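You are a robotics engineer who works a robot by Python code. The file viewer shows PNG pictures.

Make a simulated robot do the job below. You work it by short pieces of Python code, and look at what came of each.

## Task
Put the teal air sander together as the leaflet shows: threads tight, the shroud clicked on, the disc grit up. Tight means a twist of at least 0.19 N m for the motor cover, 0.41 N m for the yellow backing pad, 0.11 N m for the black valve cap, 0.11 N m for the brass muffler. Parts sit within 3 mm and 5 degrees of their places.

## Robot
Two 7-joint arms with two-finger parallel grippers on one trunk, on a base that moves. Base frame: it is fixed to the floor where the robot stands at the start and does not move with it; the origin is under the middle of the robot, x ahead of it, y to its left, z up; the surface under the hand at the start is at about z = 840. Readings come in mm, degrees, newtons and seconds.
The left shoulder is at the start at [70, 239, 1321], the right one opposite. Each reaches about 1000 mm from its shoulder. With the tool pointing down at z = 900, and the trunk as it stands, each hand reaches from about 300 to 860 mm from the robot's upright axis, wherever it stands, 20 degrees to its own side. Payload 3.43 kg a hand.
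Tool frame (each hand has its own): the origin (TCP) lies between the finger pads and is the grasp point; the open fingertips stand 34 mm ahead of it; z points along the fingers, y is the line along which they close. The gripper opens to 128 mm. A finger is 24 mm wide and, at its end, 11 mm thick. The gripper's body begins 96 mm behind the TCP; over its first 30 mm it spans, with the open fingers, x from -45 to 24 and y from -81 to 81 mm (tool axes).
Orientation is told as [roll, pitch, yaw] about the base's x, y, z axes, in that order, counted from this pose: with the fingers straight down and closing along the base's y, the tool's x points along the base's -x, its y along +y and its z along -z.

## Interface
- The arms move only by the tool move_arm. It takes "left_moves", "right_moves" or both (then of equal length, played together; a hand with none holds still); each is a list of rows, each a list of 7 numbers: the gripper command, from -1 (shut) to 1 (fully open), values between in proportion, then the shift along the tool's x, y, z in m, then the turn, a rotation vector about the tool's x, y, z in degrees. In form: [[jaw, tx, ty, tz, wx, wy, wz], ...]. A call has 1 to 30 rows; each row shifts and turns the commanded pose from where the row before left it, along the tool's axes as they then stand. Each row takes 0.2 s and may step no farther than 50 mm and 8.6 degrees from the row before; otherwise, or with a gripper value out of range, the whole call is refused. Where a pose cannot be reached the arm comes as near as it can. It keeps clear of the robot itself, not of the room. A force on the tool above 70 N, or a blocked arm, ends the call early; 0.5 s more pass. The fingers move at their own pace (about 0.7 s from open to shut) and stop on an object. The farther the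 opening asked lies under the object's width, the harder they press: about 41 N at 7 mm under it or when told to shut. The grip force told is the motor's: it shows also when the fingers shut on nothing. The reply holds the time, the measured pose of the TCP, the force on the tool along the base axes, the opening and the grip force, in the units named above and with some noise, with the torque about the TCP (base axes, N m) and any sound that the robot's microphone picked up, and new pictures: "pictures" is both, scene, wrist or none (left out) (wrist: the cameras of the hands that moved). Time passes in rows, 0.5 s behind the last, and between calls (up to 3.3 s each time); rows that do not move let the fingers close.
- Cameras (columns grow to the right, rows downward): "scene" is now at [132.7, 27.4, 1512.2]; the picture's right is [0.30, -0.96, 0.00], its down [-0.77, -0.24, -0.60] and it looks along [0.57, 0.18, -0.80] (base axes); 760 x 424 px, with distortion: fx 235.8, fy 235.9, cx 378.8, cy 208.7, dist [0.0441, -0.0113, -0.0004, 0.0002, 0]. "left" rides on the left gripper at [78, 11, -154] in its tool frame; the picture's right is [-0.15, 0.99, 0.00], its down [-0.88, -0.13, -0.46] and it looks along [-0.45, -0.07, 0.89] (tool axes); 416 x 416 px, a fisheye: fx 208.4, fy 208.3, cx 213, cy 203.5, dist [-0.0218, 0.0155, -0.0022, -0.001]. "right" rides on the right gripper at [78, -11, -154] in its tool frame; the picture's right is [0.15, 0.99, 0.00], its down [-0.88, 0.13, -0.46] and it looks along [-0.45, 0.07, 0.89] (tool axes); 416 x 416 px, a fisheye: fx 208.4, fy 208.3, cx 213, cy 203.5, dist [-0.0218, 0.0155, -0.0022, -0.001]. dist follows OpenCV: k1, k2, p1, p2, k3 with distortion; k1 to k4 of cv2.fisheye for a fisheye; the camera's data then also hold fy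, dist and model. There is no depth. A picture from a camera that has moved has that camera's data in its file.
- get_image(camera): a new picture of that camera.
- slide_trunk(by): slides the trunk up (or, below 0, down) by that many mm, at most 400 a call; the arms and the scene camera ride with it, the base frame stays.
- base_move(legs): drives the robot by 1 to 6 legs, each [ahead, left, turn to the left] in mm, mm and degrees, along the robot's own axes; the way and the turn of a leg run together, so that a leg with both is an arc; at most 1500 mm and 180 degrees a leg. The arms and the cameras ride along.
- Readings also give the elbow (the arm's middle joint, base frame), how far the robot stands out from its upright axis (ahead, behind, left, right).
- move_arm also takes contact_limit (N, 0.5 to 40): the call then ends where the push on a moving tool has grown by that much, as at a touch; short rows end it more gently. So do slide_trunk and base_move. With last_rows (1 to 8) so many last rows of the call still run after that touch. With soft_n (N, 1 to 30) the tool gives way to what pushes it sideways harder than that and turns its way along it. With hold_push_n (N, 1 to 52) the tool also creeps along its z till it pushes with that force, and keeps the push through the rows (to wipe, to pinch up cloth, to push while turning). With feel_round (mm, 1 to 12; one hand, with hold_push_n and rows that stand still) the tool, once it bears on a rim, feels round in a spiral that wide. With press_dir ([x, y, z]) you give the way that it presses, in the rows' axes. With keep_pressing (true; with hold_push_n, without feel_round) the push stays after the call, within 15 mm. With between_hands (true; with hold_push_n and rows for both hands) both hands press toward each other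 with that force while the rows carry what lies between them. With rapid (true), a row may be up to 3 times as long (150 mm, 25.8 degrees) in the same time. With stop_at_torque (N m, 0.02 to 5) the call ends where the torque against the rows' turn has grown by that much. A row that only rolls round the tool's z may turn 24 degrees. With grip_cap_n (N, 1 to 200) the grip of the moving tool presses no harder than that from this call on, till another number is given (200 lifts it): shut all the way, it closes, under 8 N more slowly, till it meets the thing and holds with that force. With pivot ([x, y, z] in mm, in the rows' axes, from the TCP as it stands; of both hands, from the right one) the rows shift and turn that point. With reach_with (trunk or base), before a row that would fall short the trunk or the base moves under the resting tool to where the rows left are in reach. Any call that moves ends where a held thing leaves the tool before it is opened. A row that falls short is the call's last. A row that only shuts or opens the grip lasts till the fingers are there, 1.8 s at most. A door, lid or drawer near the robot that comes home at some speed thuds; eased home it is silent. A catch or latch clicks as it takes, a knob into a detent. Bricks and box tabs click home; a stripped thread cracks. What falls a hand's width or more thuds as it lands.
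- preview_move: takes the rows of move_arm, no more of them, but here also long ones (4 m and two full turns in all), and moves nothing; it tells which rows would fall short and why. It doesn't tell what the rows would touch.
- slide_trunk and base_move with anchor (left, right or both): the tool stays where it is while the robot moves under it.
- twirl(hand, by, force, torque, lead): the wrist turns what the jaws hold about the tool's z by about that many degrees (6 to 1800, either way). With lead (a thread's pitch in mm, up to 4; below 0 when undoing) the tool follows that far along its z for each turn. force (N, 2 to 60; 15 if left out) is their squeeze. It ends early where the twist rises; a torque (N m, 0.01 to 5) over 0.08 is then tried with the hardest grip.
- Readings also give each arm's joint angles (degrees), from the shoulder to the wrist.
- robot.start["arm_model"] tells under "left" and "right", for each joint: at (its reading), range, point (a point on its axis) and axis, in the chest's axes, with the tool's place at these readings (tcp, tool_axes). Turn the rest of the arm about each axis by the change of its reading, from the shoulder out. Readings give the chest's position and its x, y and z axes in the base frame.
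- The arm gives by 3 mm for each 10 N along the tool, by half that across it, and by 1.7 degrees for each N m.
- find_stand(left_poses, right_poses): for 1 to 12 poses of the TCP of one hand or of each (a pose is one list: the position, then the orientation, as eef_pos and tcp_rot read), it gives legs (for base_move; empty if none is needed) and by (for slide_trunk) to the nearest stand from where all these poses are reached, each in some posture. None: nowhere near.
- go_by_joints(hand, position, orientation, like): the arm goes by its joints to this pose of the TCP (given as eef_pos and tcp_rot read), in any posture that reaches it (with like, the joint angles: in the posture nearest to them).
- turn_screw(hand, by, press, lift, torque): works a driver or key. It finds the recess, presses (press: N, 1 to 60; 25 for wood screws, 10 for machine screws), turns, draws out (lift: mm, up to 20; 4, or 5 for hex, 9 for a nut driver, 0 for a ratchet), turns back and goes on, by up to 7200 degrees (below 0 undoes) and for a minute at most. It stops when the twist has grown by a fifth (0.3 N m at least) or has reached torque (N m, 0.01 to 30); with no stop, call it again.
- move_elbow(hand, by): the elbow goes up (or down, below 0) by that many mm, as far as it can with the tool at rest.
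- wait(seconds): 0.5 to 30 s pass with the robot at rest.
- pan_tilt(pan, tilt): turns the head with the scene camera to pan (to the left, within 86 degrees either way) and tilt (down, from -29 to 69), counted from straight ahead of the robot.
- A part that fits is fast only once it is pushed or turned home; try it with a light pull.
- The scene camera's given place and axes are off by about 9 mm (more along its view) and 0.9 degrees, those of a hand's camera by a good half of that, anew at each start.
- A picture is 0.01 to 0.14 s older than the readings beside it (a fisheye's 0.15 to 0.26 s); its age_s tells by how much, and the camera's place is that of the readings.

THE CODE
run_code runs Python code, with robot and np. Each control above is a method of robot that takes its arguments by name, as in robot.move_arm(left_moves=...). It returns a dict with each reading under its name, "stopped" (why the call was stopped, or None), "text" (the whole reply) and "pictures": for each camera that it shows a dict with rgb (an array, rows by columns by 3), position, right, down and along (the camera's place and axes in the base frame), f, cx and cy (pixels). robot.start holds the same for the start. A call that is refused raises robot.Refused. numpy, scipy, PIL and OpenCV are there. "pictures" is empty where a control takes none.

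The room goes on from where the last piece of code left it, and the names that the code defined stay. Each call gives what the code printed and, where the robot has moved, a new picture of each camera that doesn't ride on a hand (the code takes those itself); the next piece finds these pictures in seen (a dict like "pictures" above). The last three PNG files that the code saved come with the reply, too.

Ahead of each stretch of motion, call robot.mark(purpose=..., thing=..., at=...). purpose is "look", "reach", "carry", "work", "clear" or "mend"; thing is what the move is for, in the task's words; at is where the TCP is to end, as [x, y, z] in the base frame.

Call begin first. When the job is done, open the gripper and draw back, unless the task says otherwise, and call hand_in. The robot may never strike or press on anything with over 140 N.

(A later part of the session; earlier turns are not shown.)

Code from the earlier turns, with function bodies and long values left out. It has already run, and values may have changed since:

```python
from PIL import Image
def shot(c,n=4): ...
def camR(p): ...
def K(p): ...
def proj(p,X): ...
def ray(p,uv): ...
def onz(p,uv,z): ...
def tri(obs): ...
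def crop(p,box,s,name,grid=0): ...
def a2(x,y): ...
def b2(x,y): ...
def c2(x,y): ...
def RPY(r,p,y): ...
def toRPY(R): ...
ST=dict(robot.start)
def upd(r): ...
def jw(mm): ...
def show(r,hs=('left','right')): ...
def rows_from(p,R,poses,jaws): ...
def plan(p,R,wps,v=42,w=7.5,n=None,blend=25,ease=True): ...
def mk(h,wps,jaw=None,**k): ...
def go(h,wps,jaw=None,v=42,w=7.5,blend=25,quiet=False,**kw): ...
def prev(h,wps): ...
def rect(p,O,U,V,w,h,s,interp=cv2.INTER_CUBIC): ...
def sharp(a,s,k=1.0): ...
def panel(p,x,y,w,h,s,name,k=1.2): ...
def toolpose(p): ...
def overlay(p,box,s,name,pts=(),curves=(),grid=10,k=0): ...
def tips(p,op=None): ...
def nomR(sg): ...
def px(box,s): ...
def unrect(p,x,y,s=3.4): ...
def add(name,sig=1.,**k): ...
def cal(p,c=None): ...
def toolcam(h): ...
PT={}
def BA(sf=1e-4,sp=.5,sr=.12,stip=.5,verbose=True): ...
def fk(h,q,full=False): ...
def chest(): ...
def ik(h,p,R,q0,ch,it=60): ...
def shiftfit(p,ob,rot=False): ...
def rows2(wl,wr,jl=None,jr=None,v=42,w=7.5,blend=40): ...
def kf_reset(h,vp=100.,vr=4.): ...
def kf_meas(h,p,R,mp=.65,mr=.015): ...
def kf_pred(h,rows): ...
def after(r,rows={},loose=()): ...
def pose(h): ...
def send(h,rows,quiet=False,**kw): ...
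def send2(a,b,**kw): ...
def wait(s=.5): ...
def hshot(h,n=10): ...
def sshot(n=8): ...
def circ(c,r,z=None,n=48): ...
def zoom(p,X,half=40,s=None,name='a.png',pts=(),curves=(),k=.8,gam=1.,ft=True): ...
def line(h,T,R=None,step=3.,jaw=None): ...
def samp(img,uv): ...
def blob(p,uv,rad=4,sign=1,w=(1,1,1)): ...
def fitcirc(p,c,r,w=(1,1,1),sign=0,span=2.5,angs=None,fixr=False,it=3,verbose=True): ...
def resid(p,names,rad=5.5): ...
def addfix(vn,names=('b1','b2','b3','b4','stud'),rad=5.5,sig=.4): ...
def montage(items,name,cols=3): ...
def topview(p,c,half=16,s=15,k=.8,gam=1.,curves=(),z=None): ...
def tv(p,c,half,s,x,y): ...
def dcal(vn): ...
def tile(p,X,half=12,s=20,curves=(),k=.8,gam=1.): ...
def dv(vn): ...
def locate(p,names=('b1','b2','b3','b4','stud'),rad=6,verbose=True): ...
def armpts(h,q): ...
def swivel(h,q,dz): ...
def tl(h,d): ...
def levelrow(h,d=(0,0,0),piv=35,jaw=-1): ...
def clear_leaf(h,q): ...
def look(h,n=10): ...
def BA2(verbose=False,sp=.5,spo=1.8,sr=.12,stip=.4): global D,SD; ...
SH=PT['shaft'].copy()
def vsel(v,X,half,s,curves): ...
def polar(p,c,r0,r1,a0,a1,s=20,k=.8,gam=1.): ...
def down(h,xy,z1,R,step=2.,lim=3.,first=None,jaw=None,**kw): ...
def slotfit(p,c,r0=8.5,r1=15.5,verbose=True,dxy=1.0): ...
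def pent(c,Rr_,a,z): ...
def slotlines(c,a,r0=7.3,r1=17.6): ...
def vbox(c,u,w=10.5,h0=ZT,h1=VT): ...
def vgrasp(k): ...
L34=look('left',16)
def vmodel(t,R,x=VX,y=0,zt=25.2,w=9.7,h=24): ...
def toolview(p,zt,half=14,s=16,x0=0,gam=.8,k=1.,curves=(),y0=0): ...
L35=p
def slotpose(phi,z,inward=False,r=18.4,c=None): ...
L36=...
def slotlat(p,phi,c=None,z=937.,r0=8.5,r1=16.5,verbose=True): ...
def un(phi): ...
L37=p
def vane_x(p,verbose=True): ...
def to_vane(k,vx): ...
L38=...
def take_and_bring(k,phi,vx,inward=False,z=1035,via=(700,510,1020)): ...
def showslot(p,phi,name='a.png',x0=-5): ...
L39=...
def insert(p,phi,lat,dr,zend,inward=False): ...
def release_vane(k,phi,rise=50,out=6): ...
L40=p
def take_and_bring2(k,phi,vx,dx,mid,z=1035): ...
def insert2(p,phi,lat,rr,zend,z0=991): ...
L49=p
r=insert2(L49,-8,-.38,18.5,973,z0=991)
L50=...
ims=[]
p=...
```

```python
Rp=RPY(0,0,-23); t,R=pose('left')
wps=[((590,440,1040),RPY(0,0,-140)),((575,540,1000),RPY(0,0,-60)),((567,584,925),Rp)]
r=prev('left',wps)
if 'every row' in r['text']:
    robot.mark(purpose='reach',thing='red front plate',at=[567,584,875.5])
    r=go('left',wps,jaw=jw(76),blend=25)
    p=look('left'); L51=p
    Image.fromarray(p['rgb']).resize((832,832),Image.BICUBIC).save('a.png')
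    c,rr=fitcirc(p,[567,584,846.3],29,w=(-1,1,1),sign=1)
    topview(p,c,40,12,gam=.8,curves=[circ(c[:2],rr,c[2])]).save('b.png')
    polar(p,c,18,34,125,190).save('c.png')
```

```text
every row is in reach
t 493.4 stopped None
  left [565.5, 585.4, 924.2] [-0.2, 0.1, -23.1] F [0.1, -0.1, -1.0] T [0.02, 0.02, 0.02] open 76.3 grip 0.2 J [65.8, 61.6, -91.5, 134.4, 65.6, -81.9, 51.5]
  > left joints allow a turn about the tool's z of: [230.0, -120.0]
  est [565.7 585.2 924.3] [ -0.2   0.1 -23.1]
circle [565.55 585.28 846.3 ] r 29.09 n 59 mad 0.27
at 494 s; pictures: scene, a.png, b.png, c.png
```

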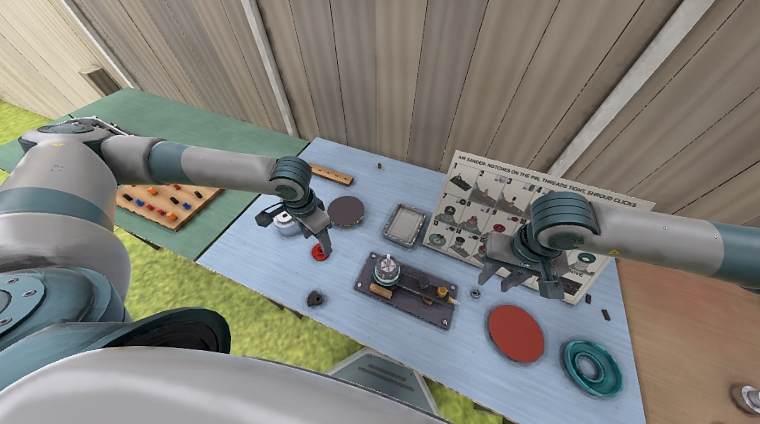

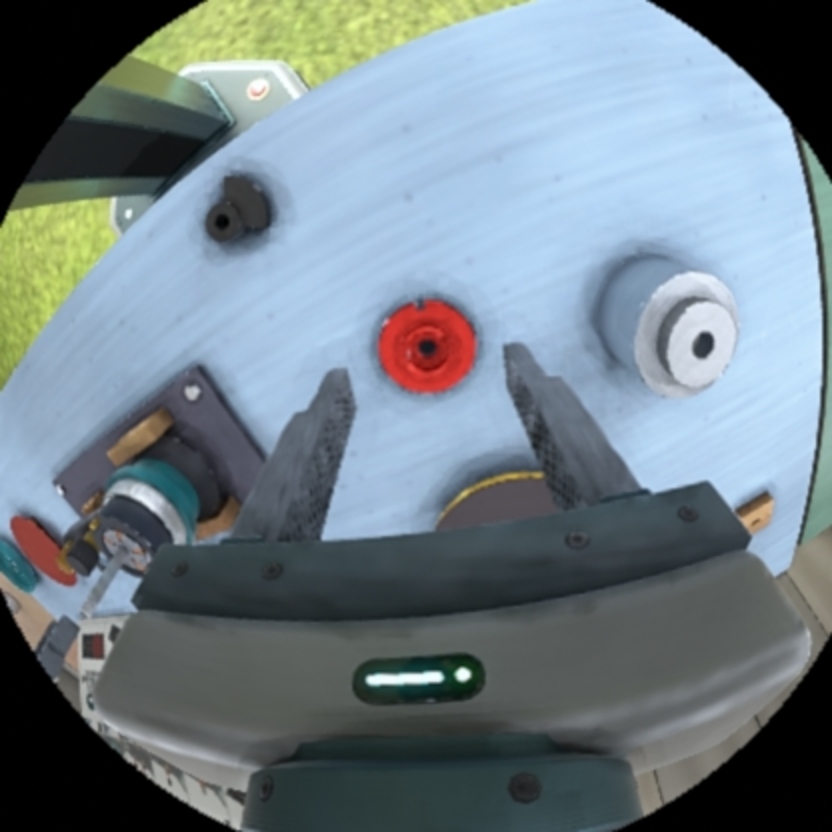

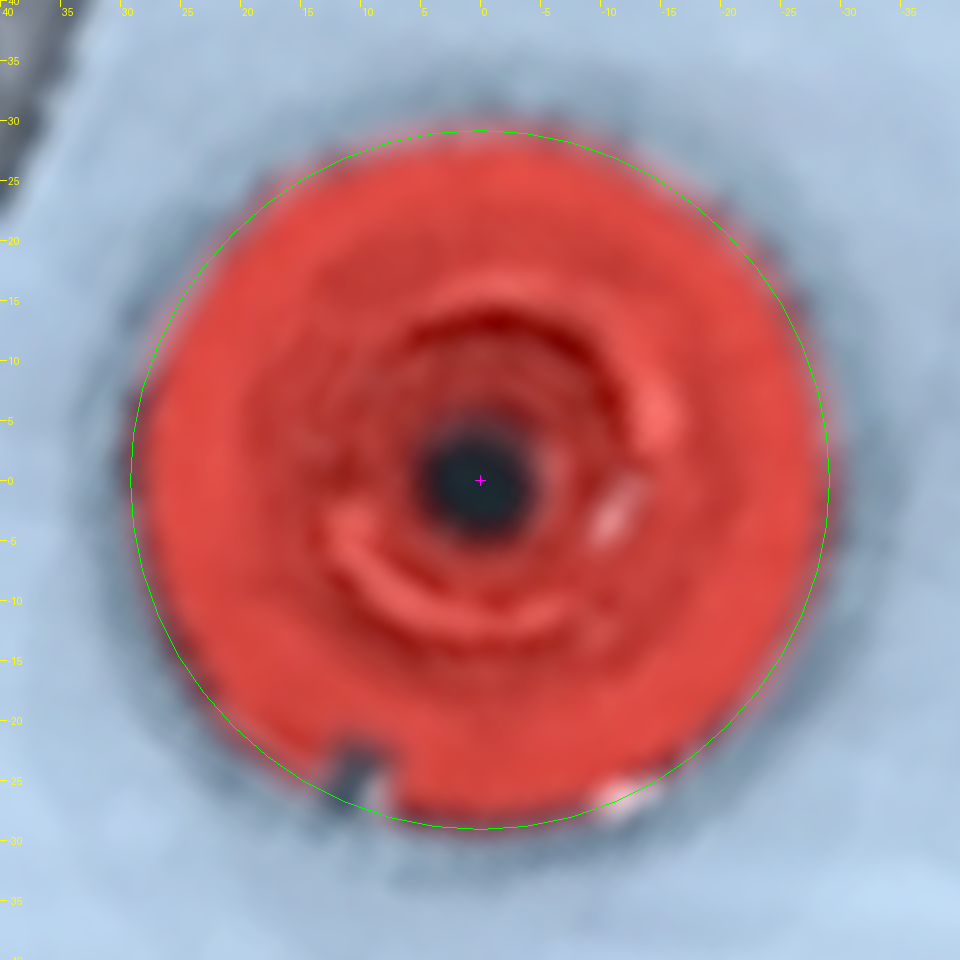

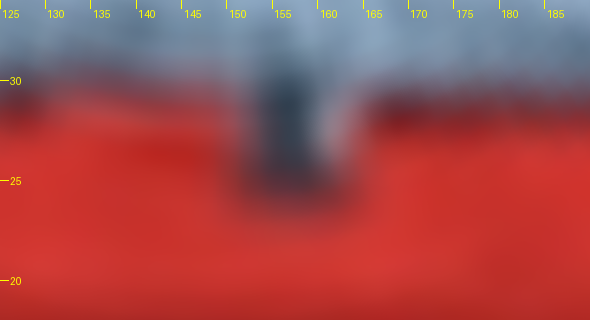

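```python
Rp=RPY(0,0,-22.5); C=np.array([565.9,585.1])
r=go('left',[((*C,881),Rp)],jaw=jw(70),v=18,quiet=True)
r=down('left',C,875.6,Rp,step=2,lim=3)
if not r['stopped']:
    r=send('left',[[-1,0,0,0,0,0,0]],grip_cap_n=25)
p=look('left'); L52=p; t,R=toolpose(p); print(ST['left_mean force'])
c,rr=fitcirc(p,[*C,846.3],29,w=(-1,1,1),sign=1,angs=list(range(115,146,4))+list(range(170,200,4))+list(range(-60,20,4)),fixr=True); print('in tool',(R.T@(c-t)).round(2))
toolview(p,t[2]-846.3,half=36,s=12).save('a.png')
```

```text
t 496.3 stopped None
  left [567.3, 585.2, 876.2] [0.0, 0.0, -22.6] F [0.8, -0.7, 0.0] T [0.0, 0.01, 0.0] open 70.0 grip 0.1 J [60.8, 60.0, -93.2, 130.4, 59.7, -78.4, 51.4]
  > left joints allow a turn about the tool's z of: [240.0, -130.0]
  est [566.3 585.1 875.8] [  0.    0.  -22.5]
t 497.2 stopped None
  left [566.9, 585.4, 876.2] [0.1, -0.2, -22.2] F [0.0, 0.3, 0.6] T [-0.03, 0.01, 0.03] open 57.3 grip 24.8 J [60.7, 60.1, -93.2, 130.5, 59.5, -78.4, 51.8]
  > left joints allow a turn about the tool's z of: [240.0, -130.0]
  est [566.4 585.2 875.9] [  0.   -0.  -22.5]
[0.01, -0.31, 0.16]
circle [565.96 585.61 846.3 ] r 29 n 36 mad 0.31
in tool [ 0.48  0.03 29.6 ]
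at 498 s; pictures: scene, a.png
```

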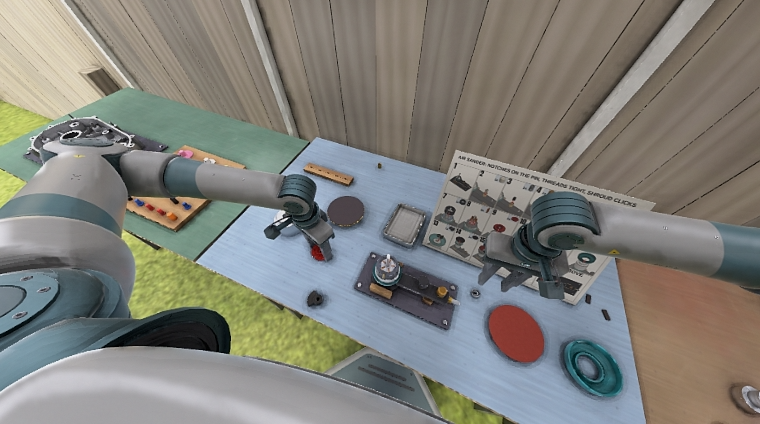

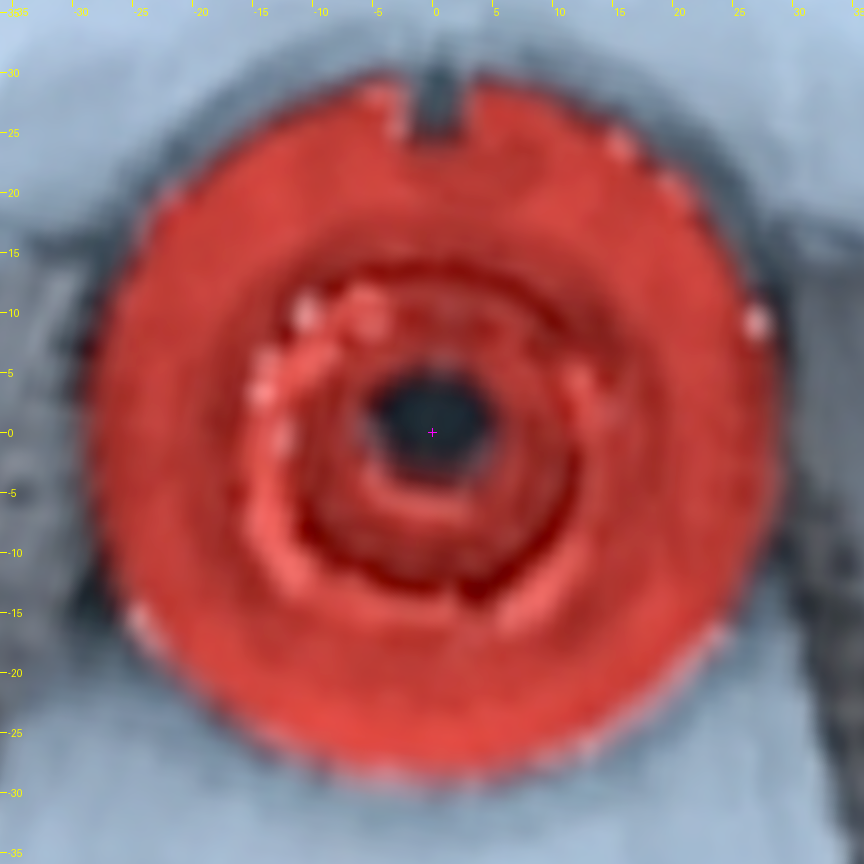

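```python
t,R=pose('left'); Rq=RPY(0,0,-4.7); PC=np.array([.48,.03,0]); Tq=np.array([SH[0],SH[1],0])-Rq@PC
wps=[(t+[0,0,40],R),((590,500,1005),RPY(0,0,-14)),((575,425,1044),RPY(0,0,-7)),(Tq+[0,0,1044],Rq),(Tq+[0,0,1035],Rq)]
r=prev('left',wps)
if 'every row' in r['text']:
    robot.mark(purpose='carry',thing='red front plate onto the shaft, notch on the pin',at=list(Tq+[0,0,972.6]))
    r=go('left',wps,blend=14,v=36); kf_reset('left')
    p=look('left'); L53=p; t,R=toolpose(p); print(t,toRPY(R))
    montage([toolview(p,29.6,half=36,s=10,curves=[circ(SH[:2],3.75,994)]),toolview(p,t[2]-937,half=45,s=8,curves=[circ(SH[:2],29,937),circ(PT['pin'][:2],2,944.3)])],'a.png')
    q=hshot('right'); crop(q,(375,160,416,230),12,'b.png')
```

```text
every row is in reach
t 501.2 stopped None
  left [545.4, 369.2, 1033.8] [-0.1, 0.0, -4.7] F [1.2, 0.0, 0.1] T [0.02, 0.02, -0.03] open 57.3 grip 24.7 J [76.0, 25.9, -84.5, 137.0, 80.6, -98.6, 105.0]
  > left joints allow a turn about the tool's z of: [280.0, -70.0]
  est [ 545.3  369.2 1034.1] [-0.1  0.  -4.7]
[ 544.42676008  369.65573774 1032.79415219] [-0.0919926   0.01265882 -4.70448915]
at 502 s; pictures: scene, a.png, b.png
```

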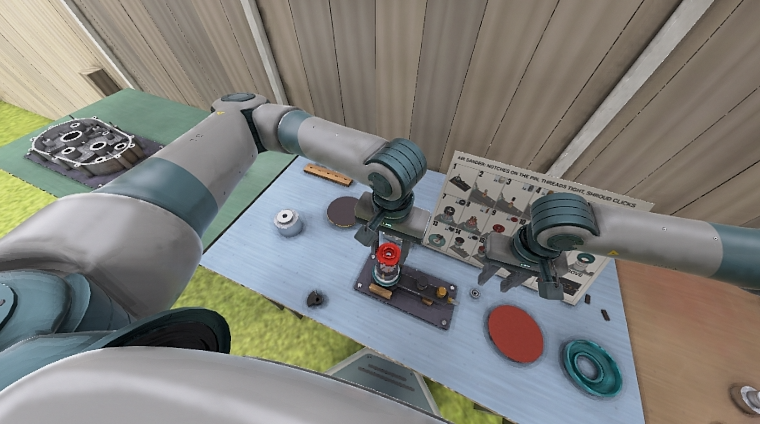

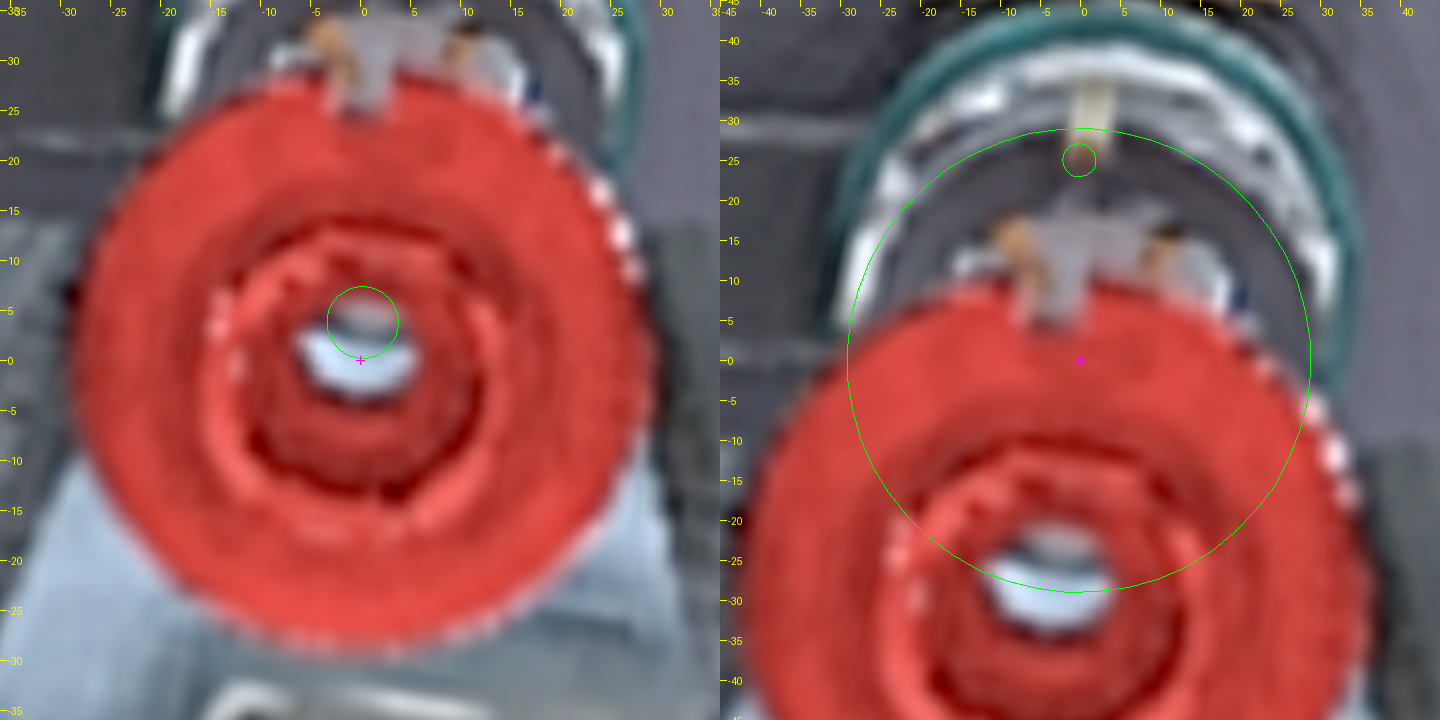

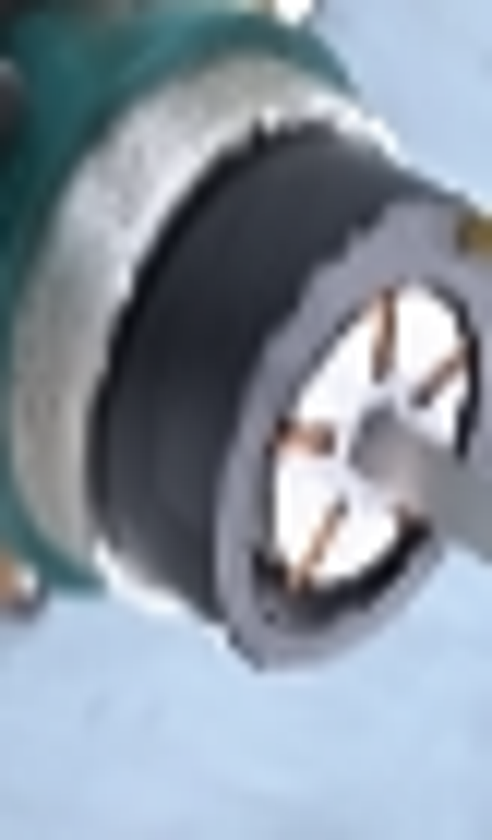

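```python
p=L53; t,R=toolpose(p)
def vis(p,names=('b1','b2','b3','b4')):
    return [n for n in names if np.linalg.norm(proj(cal(p),PT[n])[0]-[213,203])<195]
print({n:proj(cal(p),PT[n])[0].round() for n in('b1','b2','b3','b4')})
s=locate(p,vis(p)); print('in tool',R.T@s)
Image.fromarray(p['rgb']).resize((832,832),Image.BICUBIC).save('a.png')
p2=look('left'); print(toolpose(p2)[0]); s=locate(p2,vis(p2))
toolview(p2,toolpose(p2)[0][2]-994,half=10,s=40,curves=[circ(SH[:2],3.75,994)]).save('b.png')
```

```text
{'b1': array([110., 146.]), 'b2': array([247., 121.]), 'b3': array([123., 193.]), 'b4': array([252., 175.])}
shift [-0.96  0.41 -0.01] ['b2'] [-0.  0.]
in tool [0.99065738 0.330708   0.00564348]
[ 544.45269413  369.68450335 1032.81862475]
shift [-0.96  0.44 -0.01] ['b2'] [-0.  0.]
at 502 s; pictures: scene, a.png, b.png
```

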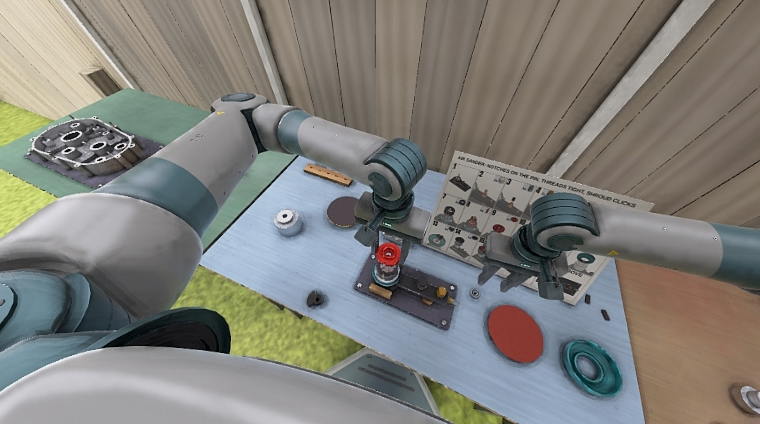

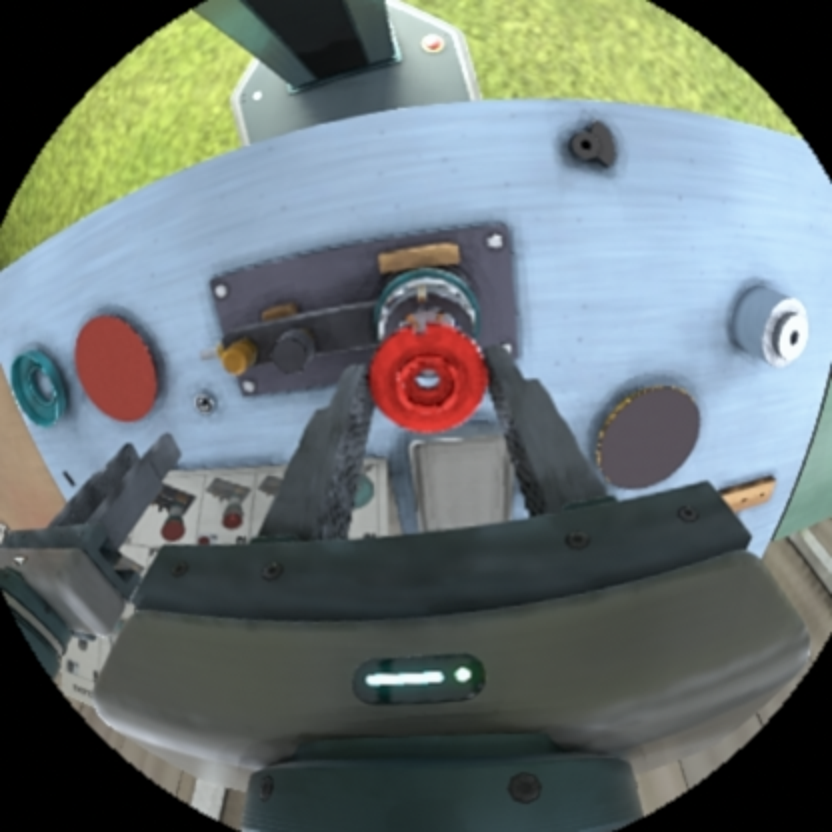

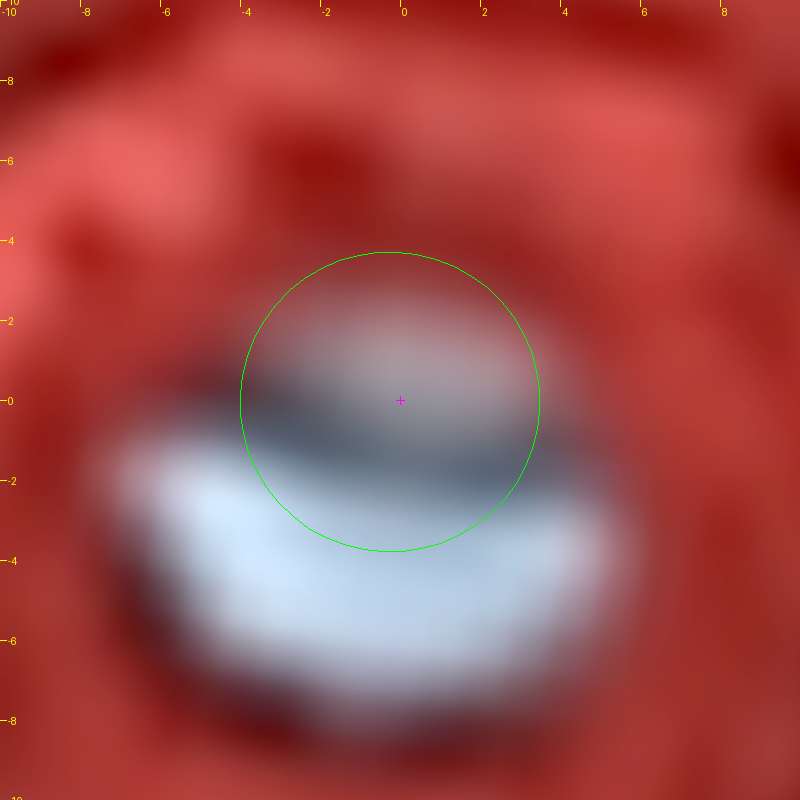

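```python
t,R=pose('left'); XY=(t+R@[.6,.1,0])[:2]
r=down('left',XY,983,Rq,step=3.5,lim=3.5)
p=look('left'); L54=p; t,R=toolpose(p); print(ST['left_mean force'],t)
toolview(p,29.6,half=22,s=20,x0=16,curves=[circ(PT['pin'][:2],2,944.3),circ(SH[:2],3.75,994)]).save('a.png')
```

```text
t 505.7 stopped None
  left [545.4, 369.3, 985.1] [0.1, -0.4, -4.7] F [1.0, 0.5, -1.0] T [0.03, -0.01, 0.0] open 57.3 grip 24.6 J [71.8, 26.6, -89.4, 135.6, 72.6, -96.5, 103.2]
  > left joints allow a turn about the tool's z of: [280.0, -70.0]
  est [544.3 369.7 983.6] [ 0.  -0.1 -4.7]
[0.16, -0.17, -0.82] [544.64417906 369.67843933 983.93190215]
at 506 s; pictures: scene, a.png
```

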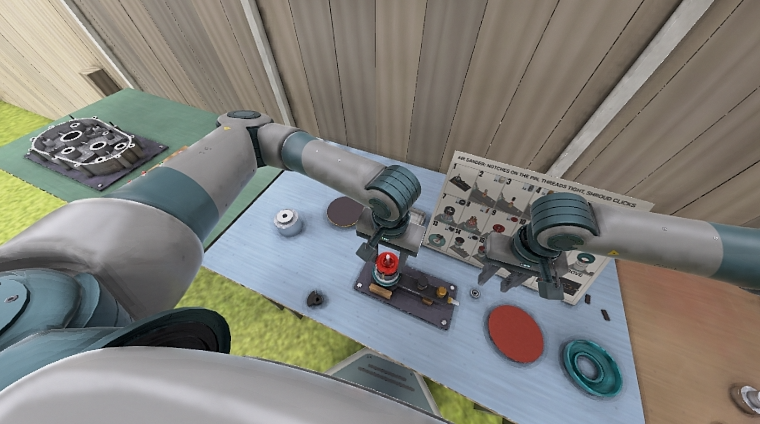

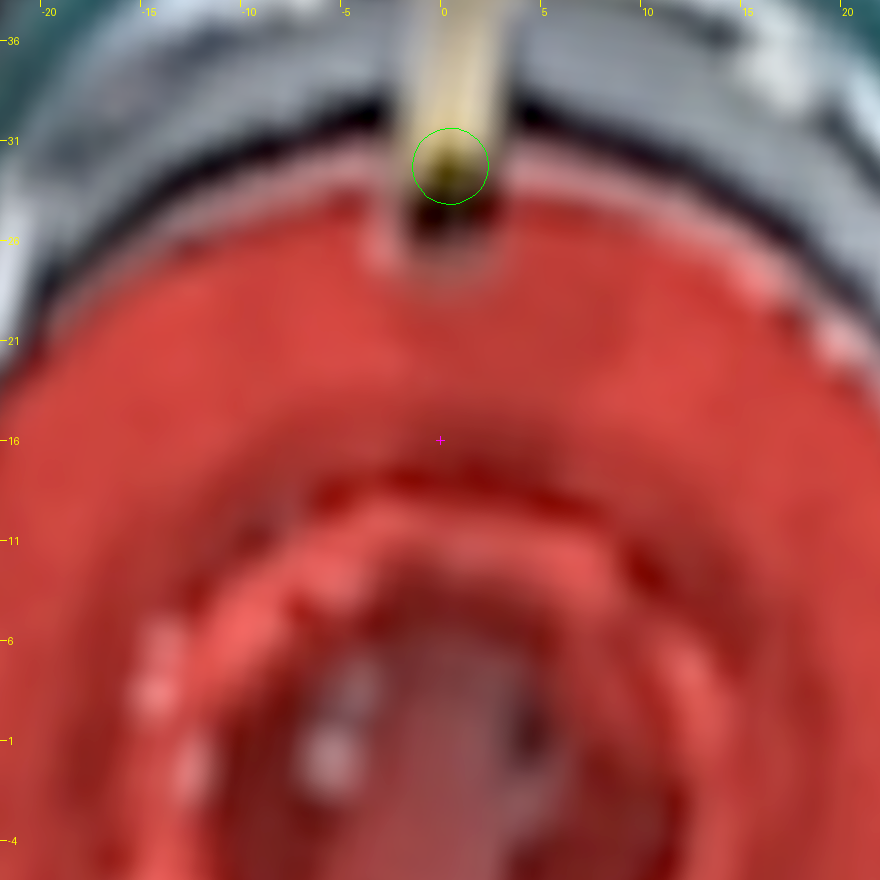

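```python
r=send('left',[[-1,0,0,.0018,0,0,0]]*9,contact_limit=5)
p=look('left'); L55=p; t,R=toolpose(p); print(ST['left_mean force'],t, 'plate bottom',t[2]-35.6)
toolview(p,29.6,half=36,s=12,curves=[circ(PT['pin'][:2],2,944.3)]).save('a.png')
q=hshot('right'); crop(q,(375,160,416,230),12,'b.png')
```

```text
t 508.5 stopped stopped in row 9 (left hand): the force on the tool changed by as much as was asked; the commanded pose now lies on the row's line, as far along as the tool got
  left [545.2, 369.4, 975.9] [0.1, -0.4, -4.7] F [0.1, 0.4, -0.4] T [-0.02, -0.01, 0.01] open 57.3 grip 24.5 J [70.8, 26.7, -90.1, 135.2, 71.1, -96.2, 102.7]
  > left joints allow a turn about the tool's z of: [280.0, -70.0]
  > stopped in row 9 (left hand): the force on the tool changed by as much as was asked; the commanded pose now lies on the row's line, as far along as the tool got
  est [545.2 369.4 975.9] [ 0.1 -0.4 -4.7]
[0.0, -0.21, -0.54] [545.0165875  369.7193775  975.18618151] plate bottom 939.5861815057295
at 509 s; pictures: scene, a.png, b.png
```

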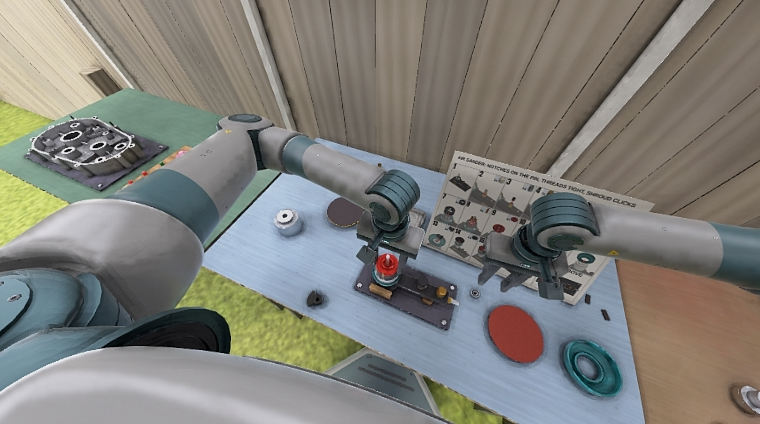

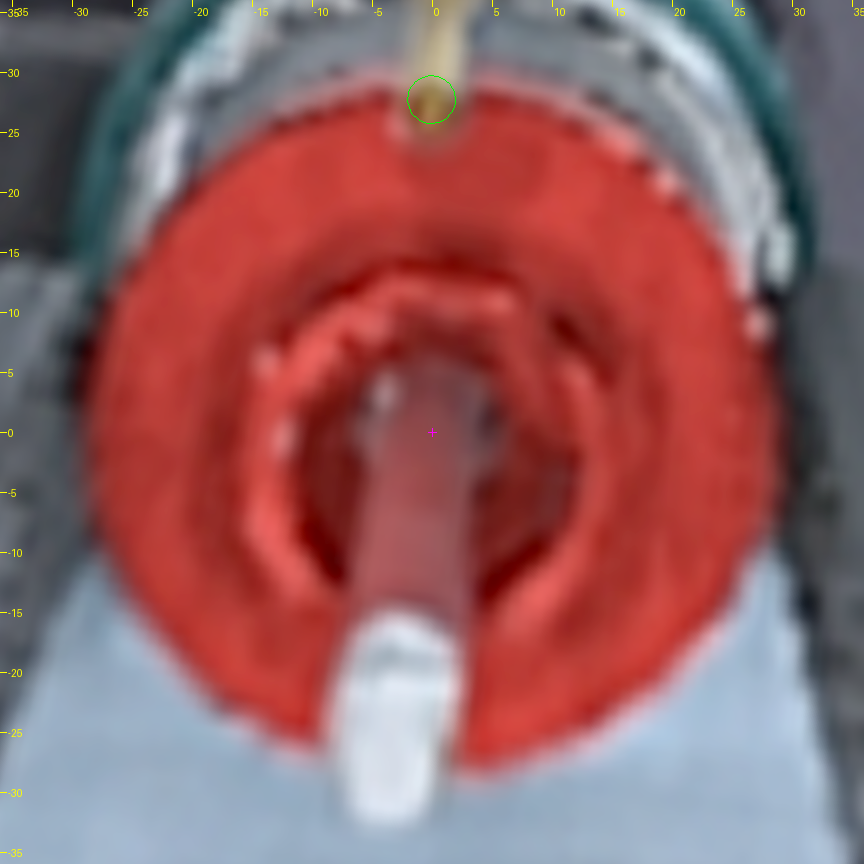

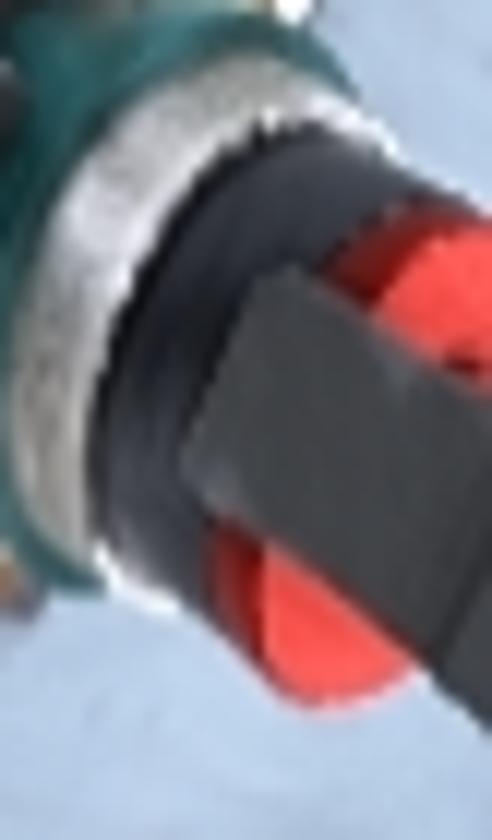

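```python
t,R=pose('left')
robot.mark(purpose='clear',thing='red front plate',at=[590,400,1042])
send('left',[[jw(70),0,0,0,0,0,0]],quiet=True)
r=go('left',[(t+[0,0,30],R),(t+[6,0,66],R)],v=30,blend=10)
p=look('left'); L56=p; t,R=toolpose(p)
c,rr=fitcirc(p,[SH[0],SH[1],943.5],29,w=(-1,1,1),sign=1)
topview(p,np.array([SH[0],SH[1],943.5]),40,11,gam=.8,curves=[circ(SH[:2],29,943.5)]).save('a.png')
q=hshot('right'); R41=q; crop(q,(375,160,416,230),12,'b.png')
c,rr=fitcirc(q,[581.3,126.1,847.3],11)
topview(q,np.array([581.3,126.1,847.3]),20,20,gam=.8).save('c.png')
```

```text
t 511.0 stopped None
  left [552.1, 368.8, 1042.1] [0.2, -0.2, -4.7] F [-0.5, -0.9, -0.4] T [0.02, -0.01, -0.01] open 69.9 grip 0.0 J [77.2, 26.1, -84.0, 136.4, 81.7, -98.7, 104.3]
  > left joints allow a turn about the tool's z of: [270.0, -70.0]
  est [ 551.4  369.4 1041.5] [ 0.1 -0.3 -4.7]
circle [544.96 368.86 943.5 ] r 28.93 n 60 mad 0.19
circle [581.69 126.73 847.3 ] r 10.29 n 46 mad 0.15
at 512 s; pictures: scene, a.png, b.png, c.png
```

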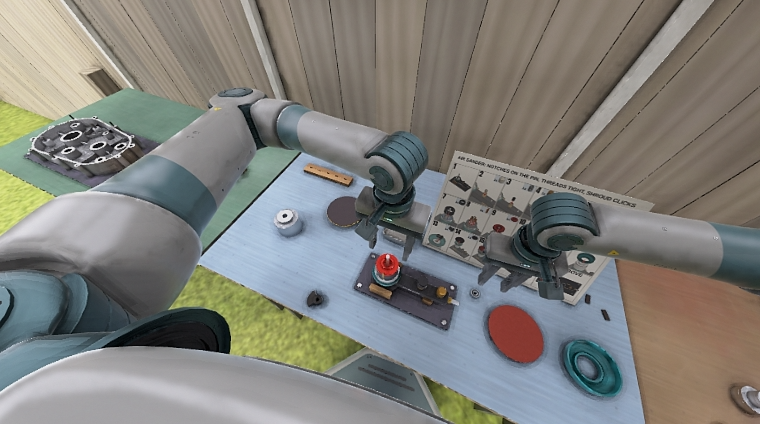

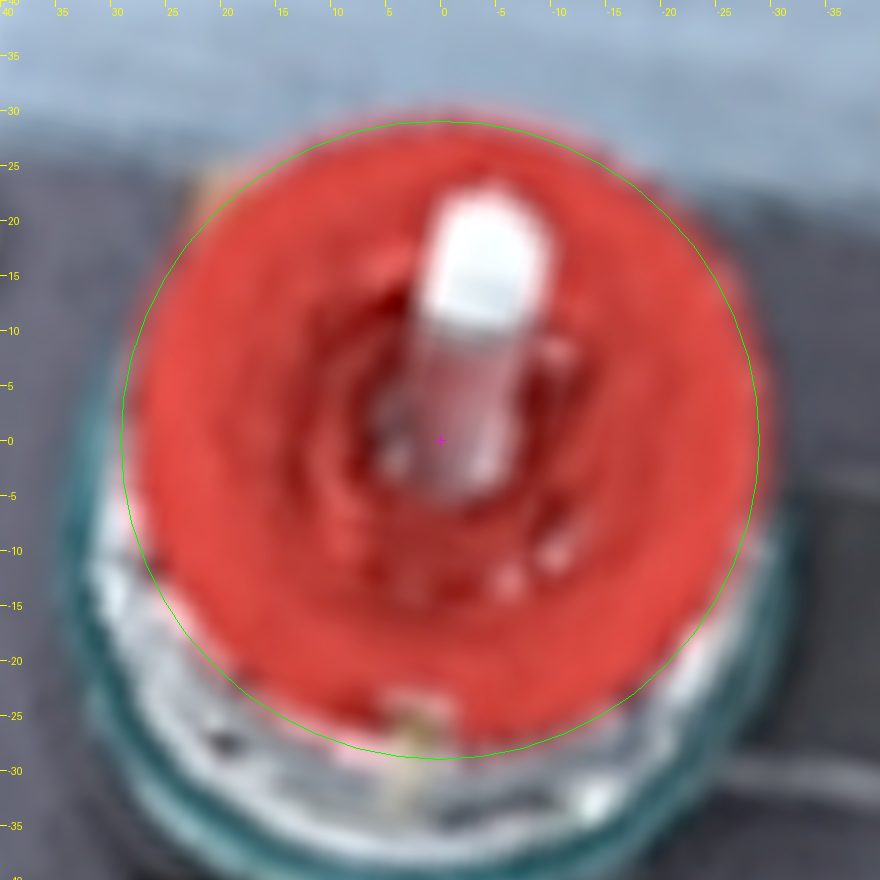

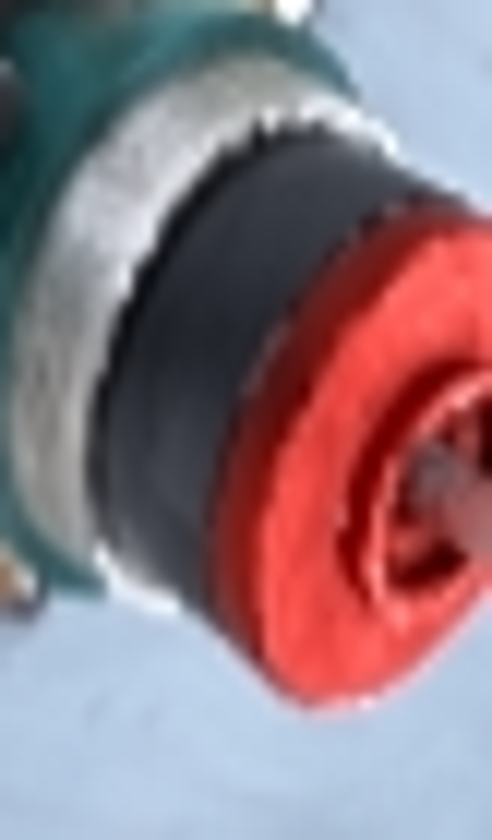

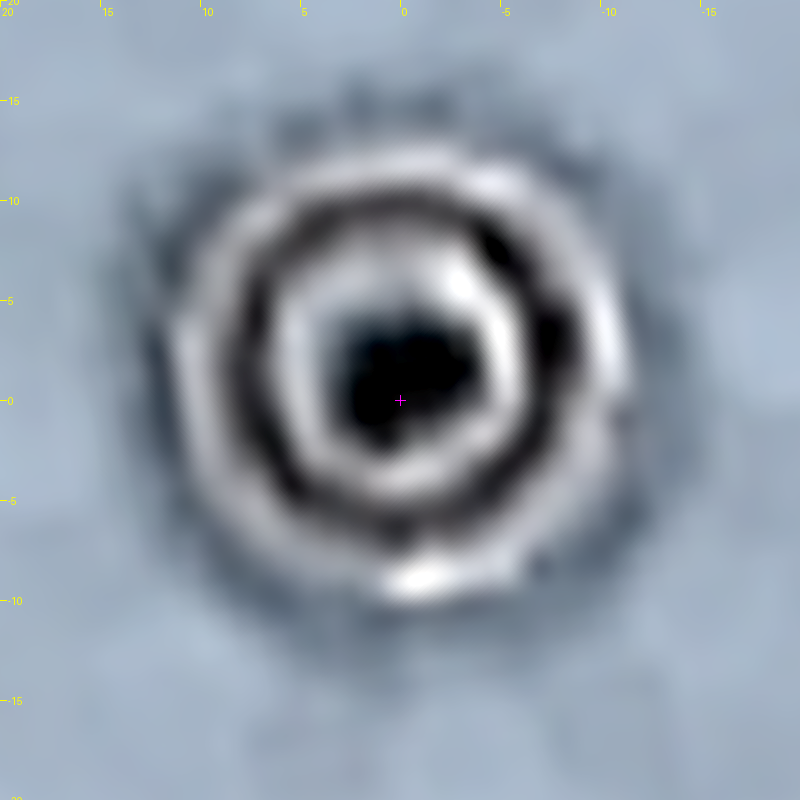

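```python
Rs=RPY(0,0,-5)
wl=[((640,410,1040),Rs),((900,505,975),Rs),((980,527,935),Rs)]
r=prev('left',wl+[((980,527,880),Rs)])
r=prev('right',[((582.5,126.1,881),RPY(0,0,0)),((570,170,1000),RPY(0,0,0)),((544.5,369.4,1042),RPY(0,0,10))])
ims=[]
for nm,p in(('L34',L34),('L38',L38),('L35',L35)):
    ims.append(topview(p,np.array([980,527,857.]),25,10,gam=.8))
montage(ims,'a.png')
```

```text
left hand would fall short: row 14 (row 14: the arm is stretched; short by 6.0 mm and 0.0 degrees; the last pose is in reach with the trunk moved by -50.0 mm; with reach_with the robot looks for a place from which the rows are in reach)
right hand would fall short: row 10, 11, 12 (row 10: the arm would meet the other arm; short by 37.0 mm and 2.0 degrees; the last pose is in reach with the trunk moved by -350.0 mm; with reach_with the robot looks for a place from which the rows are in reach)
at 512 s; pictures: scene, a.png
```

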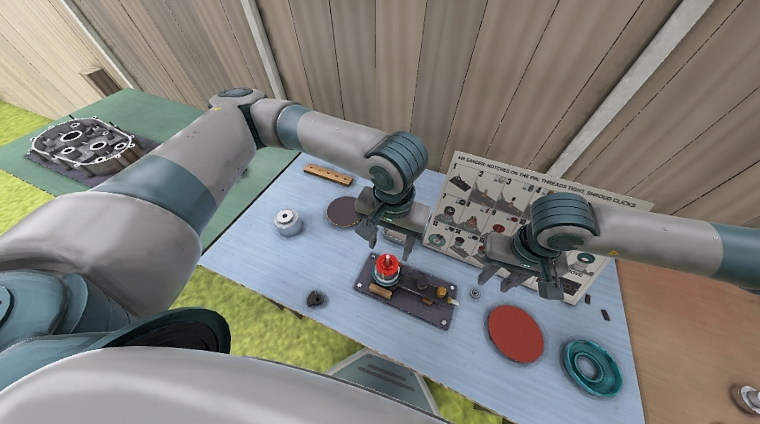

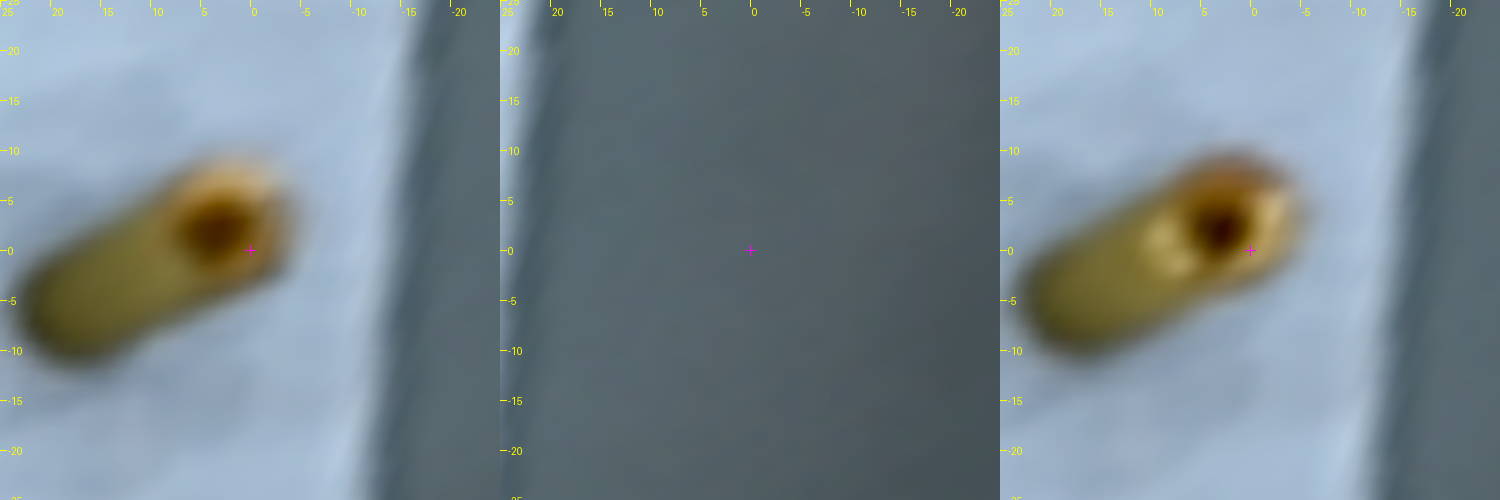

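```python
Rs=RPY(0,-7,-35); SP=np.array([983,529.6,852.5]); Gs=SP-Rs@[0,0,29]
wl=[((640,410,1040),RPY(0,-1,-10)),((900,505,975),Rs),(Gs+[0,0,48],Rs)]
r=prev('left',wl+[(Gs,Rs)])
if 'every row' in r['text']:
    robot.mark(purpose='reach',thing='bearing (right hand); the left hand goes on to the brass spacer',at=[582.6,126.1,876.3])
    a,b=rows2(wl,[((582.6,126.1,940),RPY(0,0,0)),((582.6,126.1,884),RPY(0,0,0))],jl=jw(30),jr=jw(36),blend=25)
    r=send2(a,b); kf_reset('right')
    q=look('right'); R42=q; t,R=toolpose(q); print(t,toRPY(R))
    toolview(q,t[2]-847.3,half=20,s=20).save('a.png')
    p=hshot('left'); L57=p; topview(p,np.array([983,529.6,857.]),20,20,gam=.8).save('b.png')
```

```text
every row is in reach
t 514.7 stopped None
  left [979.8, 533.3, 930.0] [-0.3, -6.9, -34.6] F [0.4, 0.2, 0.6] T [0.01, 0.01, 0.04] open 29.7 grip 0.1 J [75.2, 20.5, -81.4, 44.7, 79.5, -75.5, -11.1]
  right [582.3, 126.0, 882.9] [0.0, 0.1, 0.0] F [0.9, -0.3, 0.5] T [0.01, -0.01, 0.0] open 35.9 grip 0.0 J [66.1, 41.9, -97.6, 128.3, -118.9, 83.2, -90.5]
  > left joints allow a turn about the tool's z of: [160.0, -180.0]
  > right joints allow a turn about the tool's z of: [280.0, -100.0]
[581.86059915 125.49924489 883.28824763] [0.08457087 0.09945345 0.03993465]
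at 515 s; pictures: scene, a.png, b.png
```

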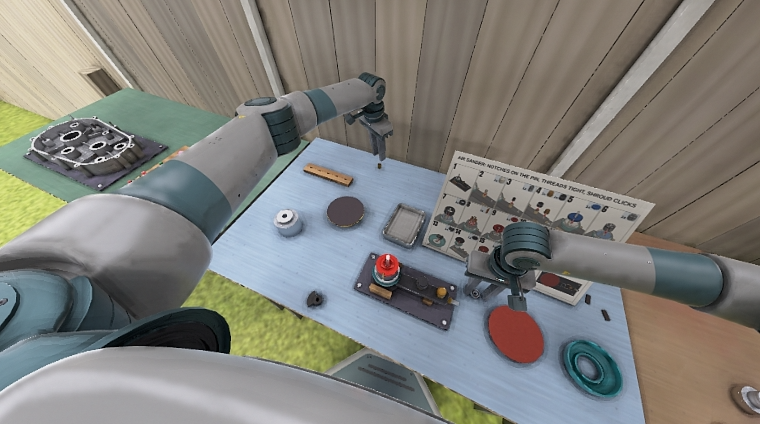

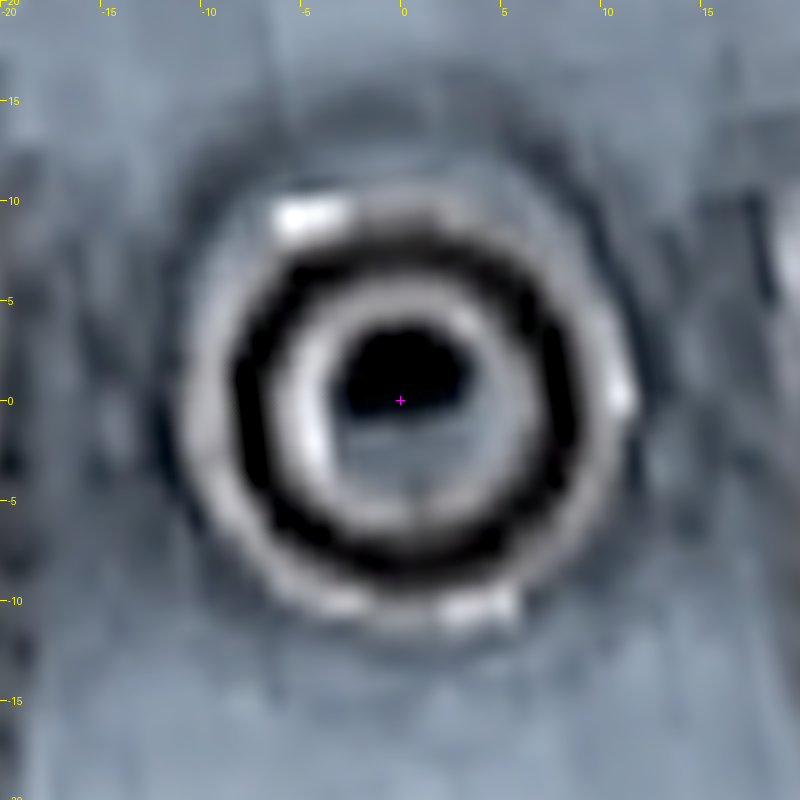

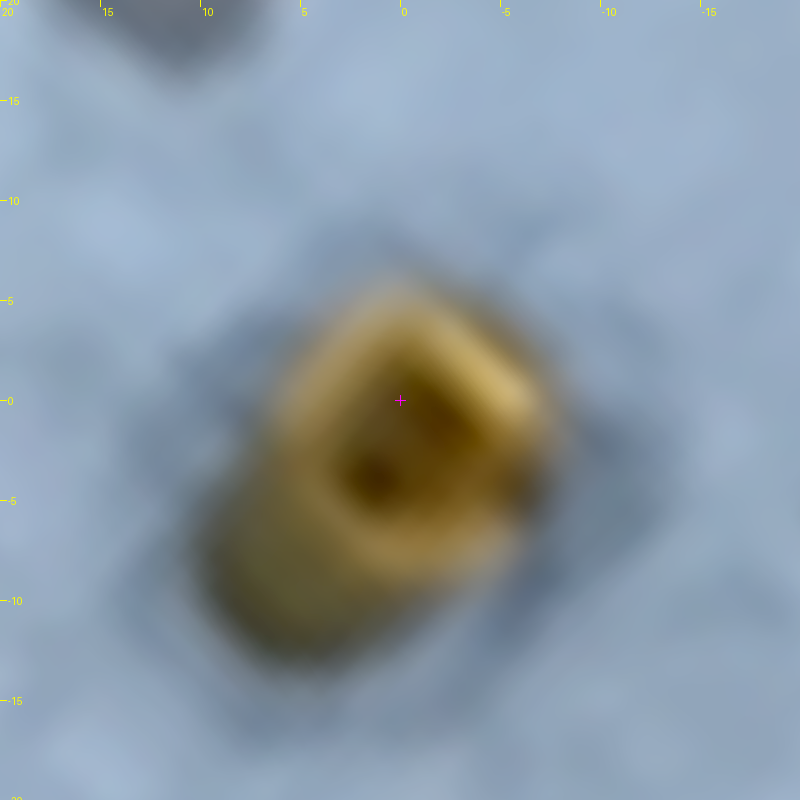

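```python
t,R=pose('right'); XY=(t+R@[-.4,.4,0])[:2]; Rb=RPY(0,0,0)
r=down('right',XY,876,Rb,step=2,lim=3,quiet=True)
if not r['stopped']:
    r=send('right',[[-1,0,0,0,0,0,0]],grip_cap_n=25)
q=look('right'); R43=q; t,R=toolpose(q); print(ST['right_mean force'],t)
c,rr=fitcirc(q,[*XY,847.3],6.7,sign=-1,span=1.3); print('in tool',(R.T@(c-t)).round(2))
c,rr=fitcirc(q,[*XY,847.3],9,sign=1,span=1.3); print('in tool',(R.T@(c-t)).round(2))
toolview(q,t[2]-847.3,half=20,s=20).save('a.png')
```

```text
t 518.1 stopped None
  right [581.8, 127.3, 876.8] [0.1, 0.2, 0.0] F [0.1, -0.1, 0.6] T [-0.02, -0.01, -0.03] open 20.5 grip 23.4 J [65.5, 41.6, -97.8, 127.5, -119.4, 82.7, -90.8]
  > right joints allow a turn about the tool's z of: [280.0, -100.0]
  est [582.1 126.6 876.3] [ 0.   0.1 -0. ]
[-0.56, -0.22, 0.06] [582.18941626 127.08438122 876.54996585]
circle [581.99 127.44 847.3 ] r 6.42 n 60 mad 0.1
in tool [ 0.13  0.33 29.25]
circle [581.81 127.34 847.3 ] r 9.11 n 60 mad 0.13
in tool [ 0.31  0.23 29.25]
at 519 s; pictures: scene, a.png
```

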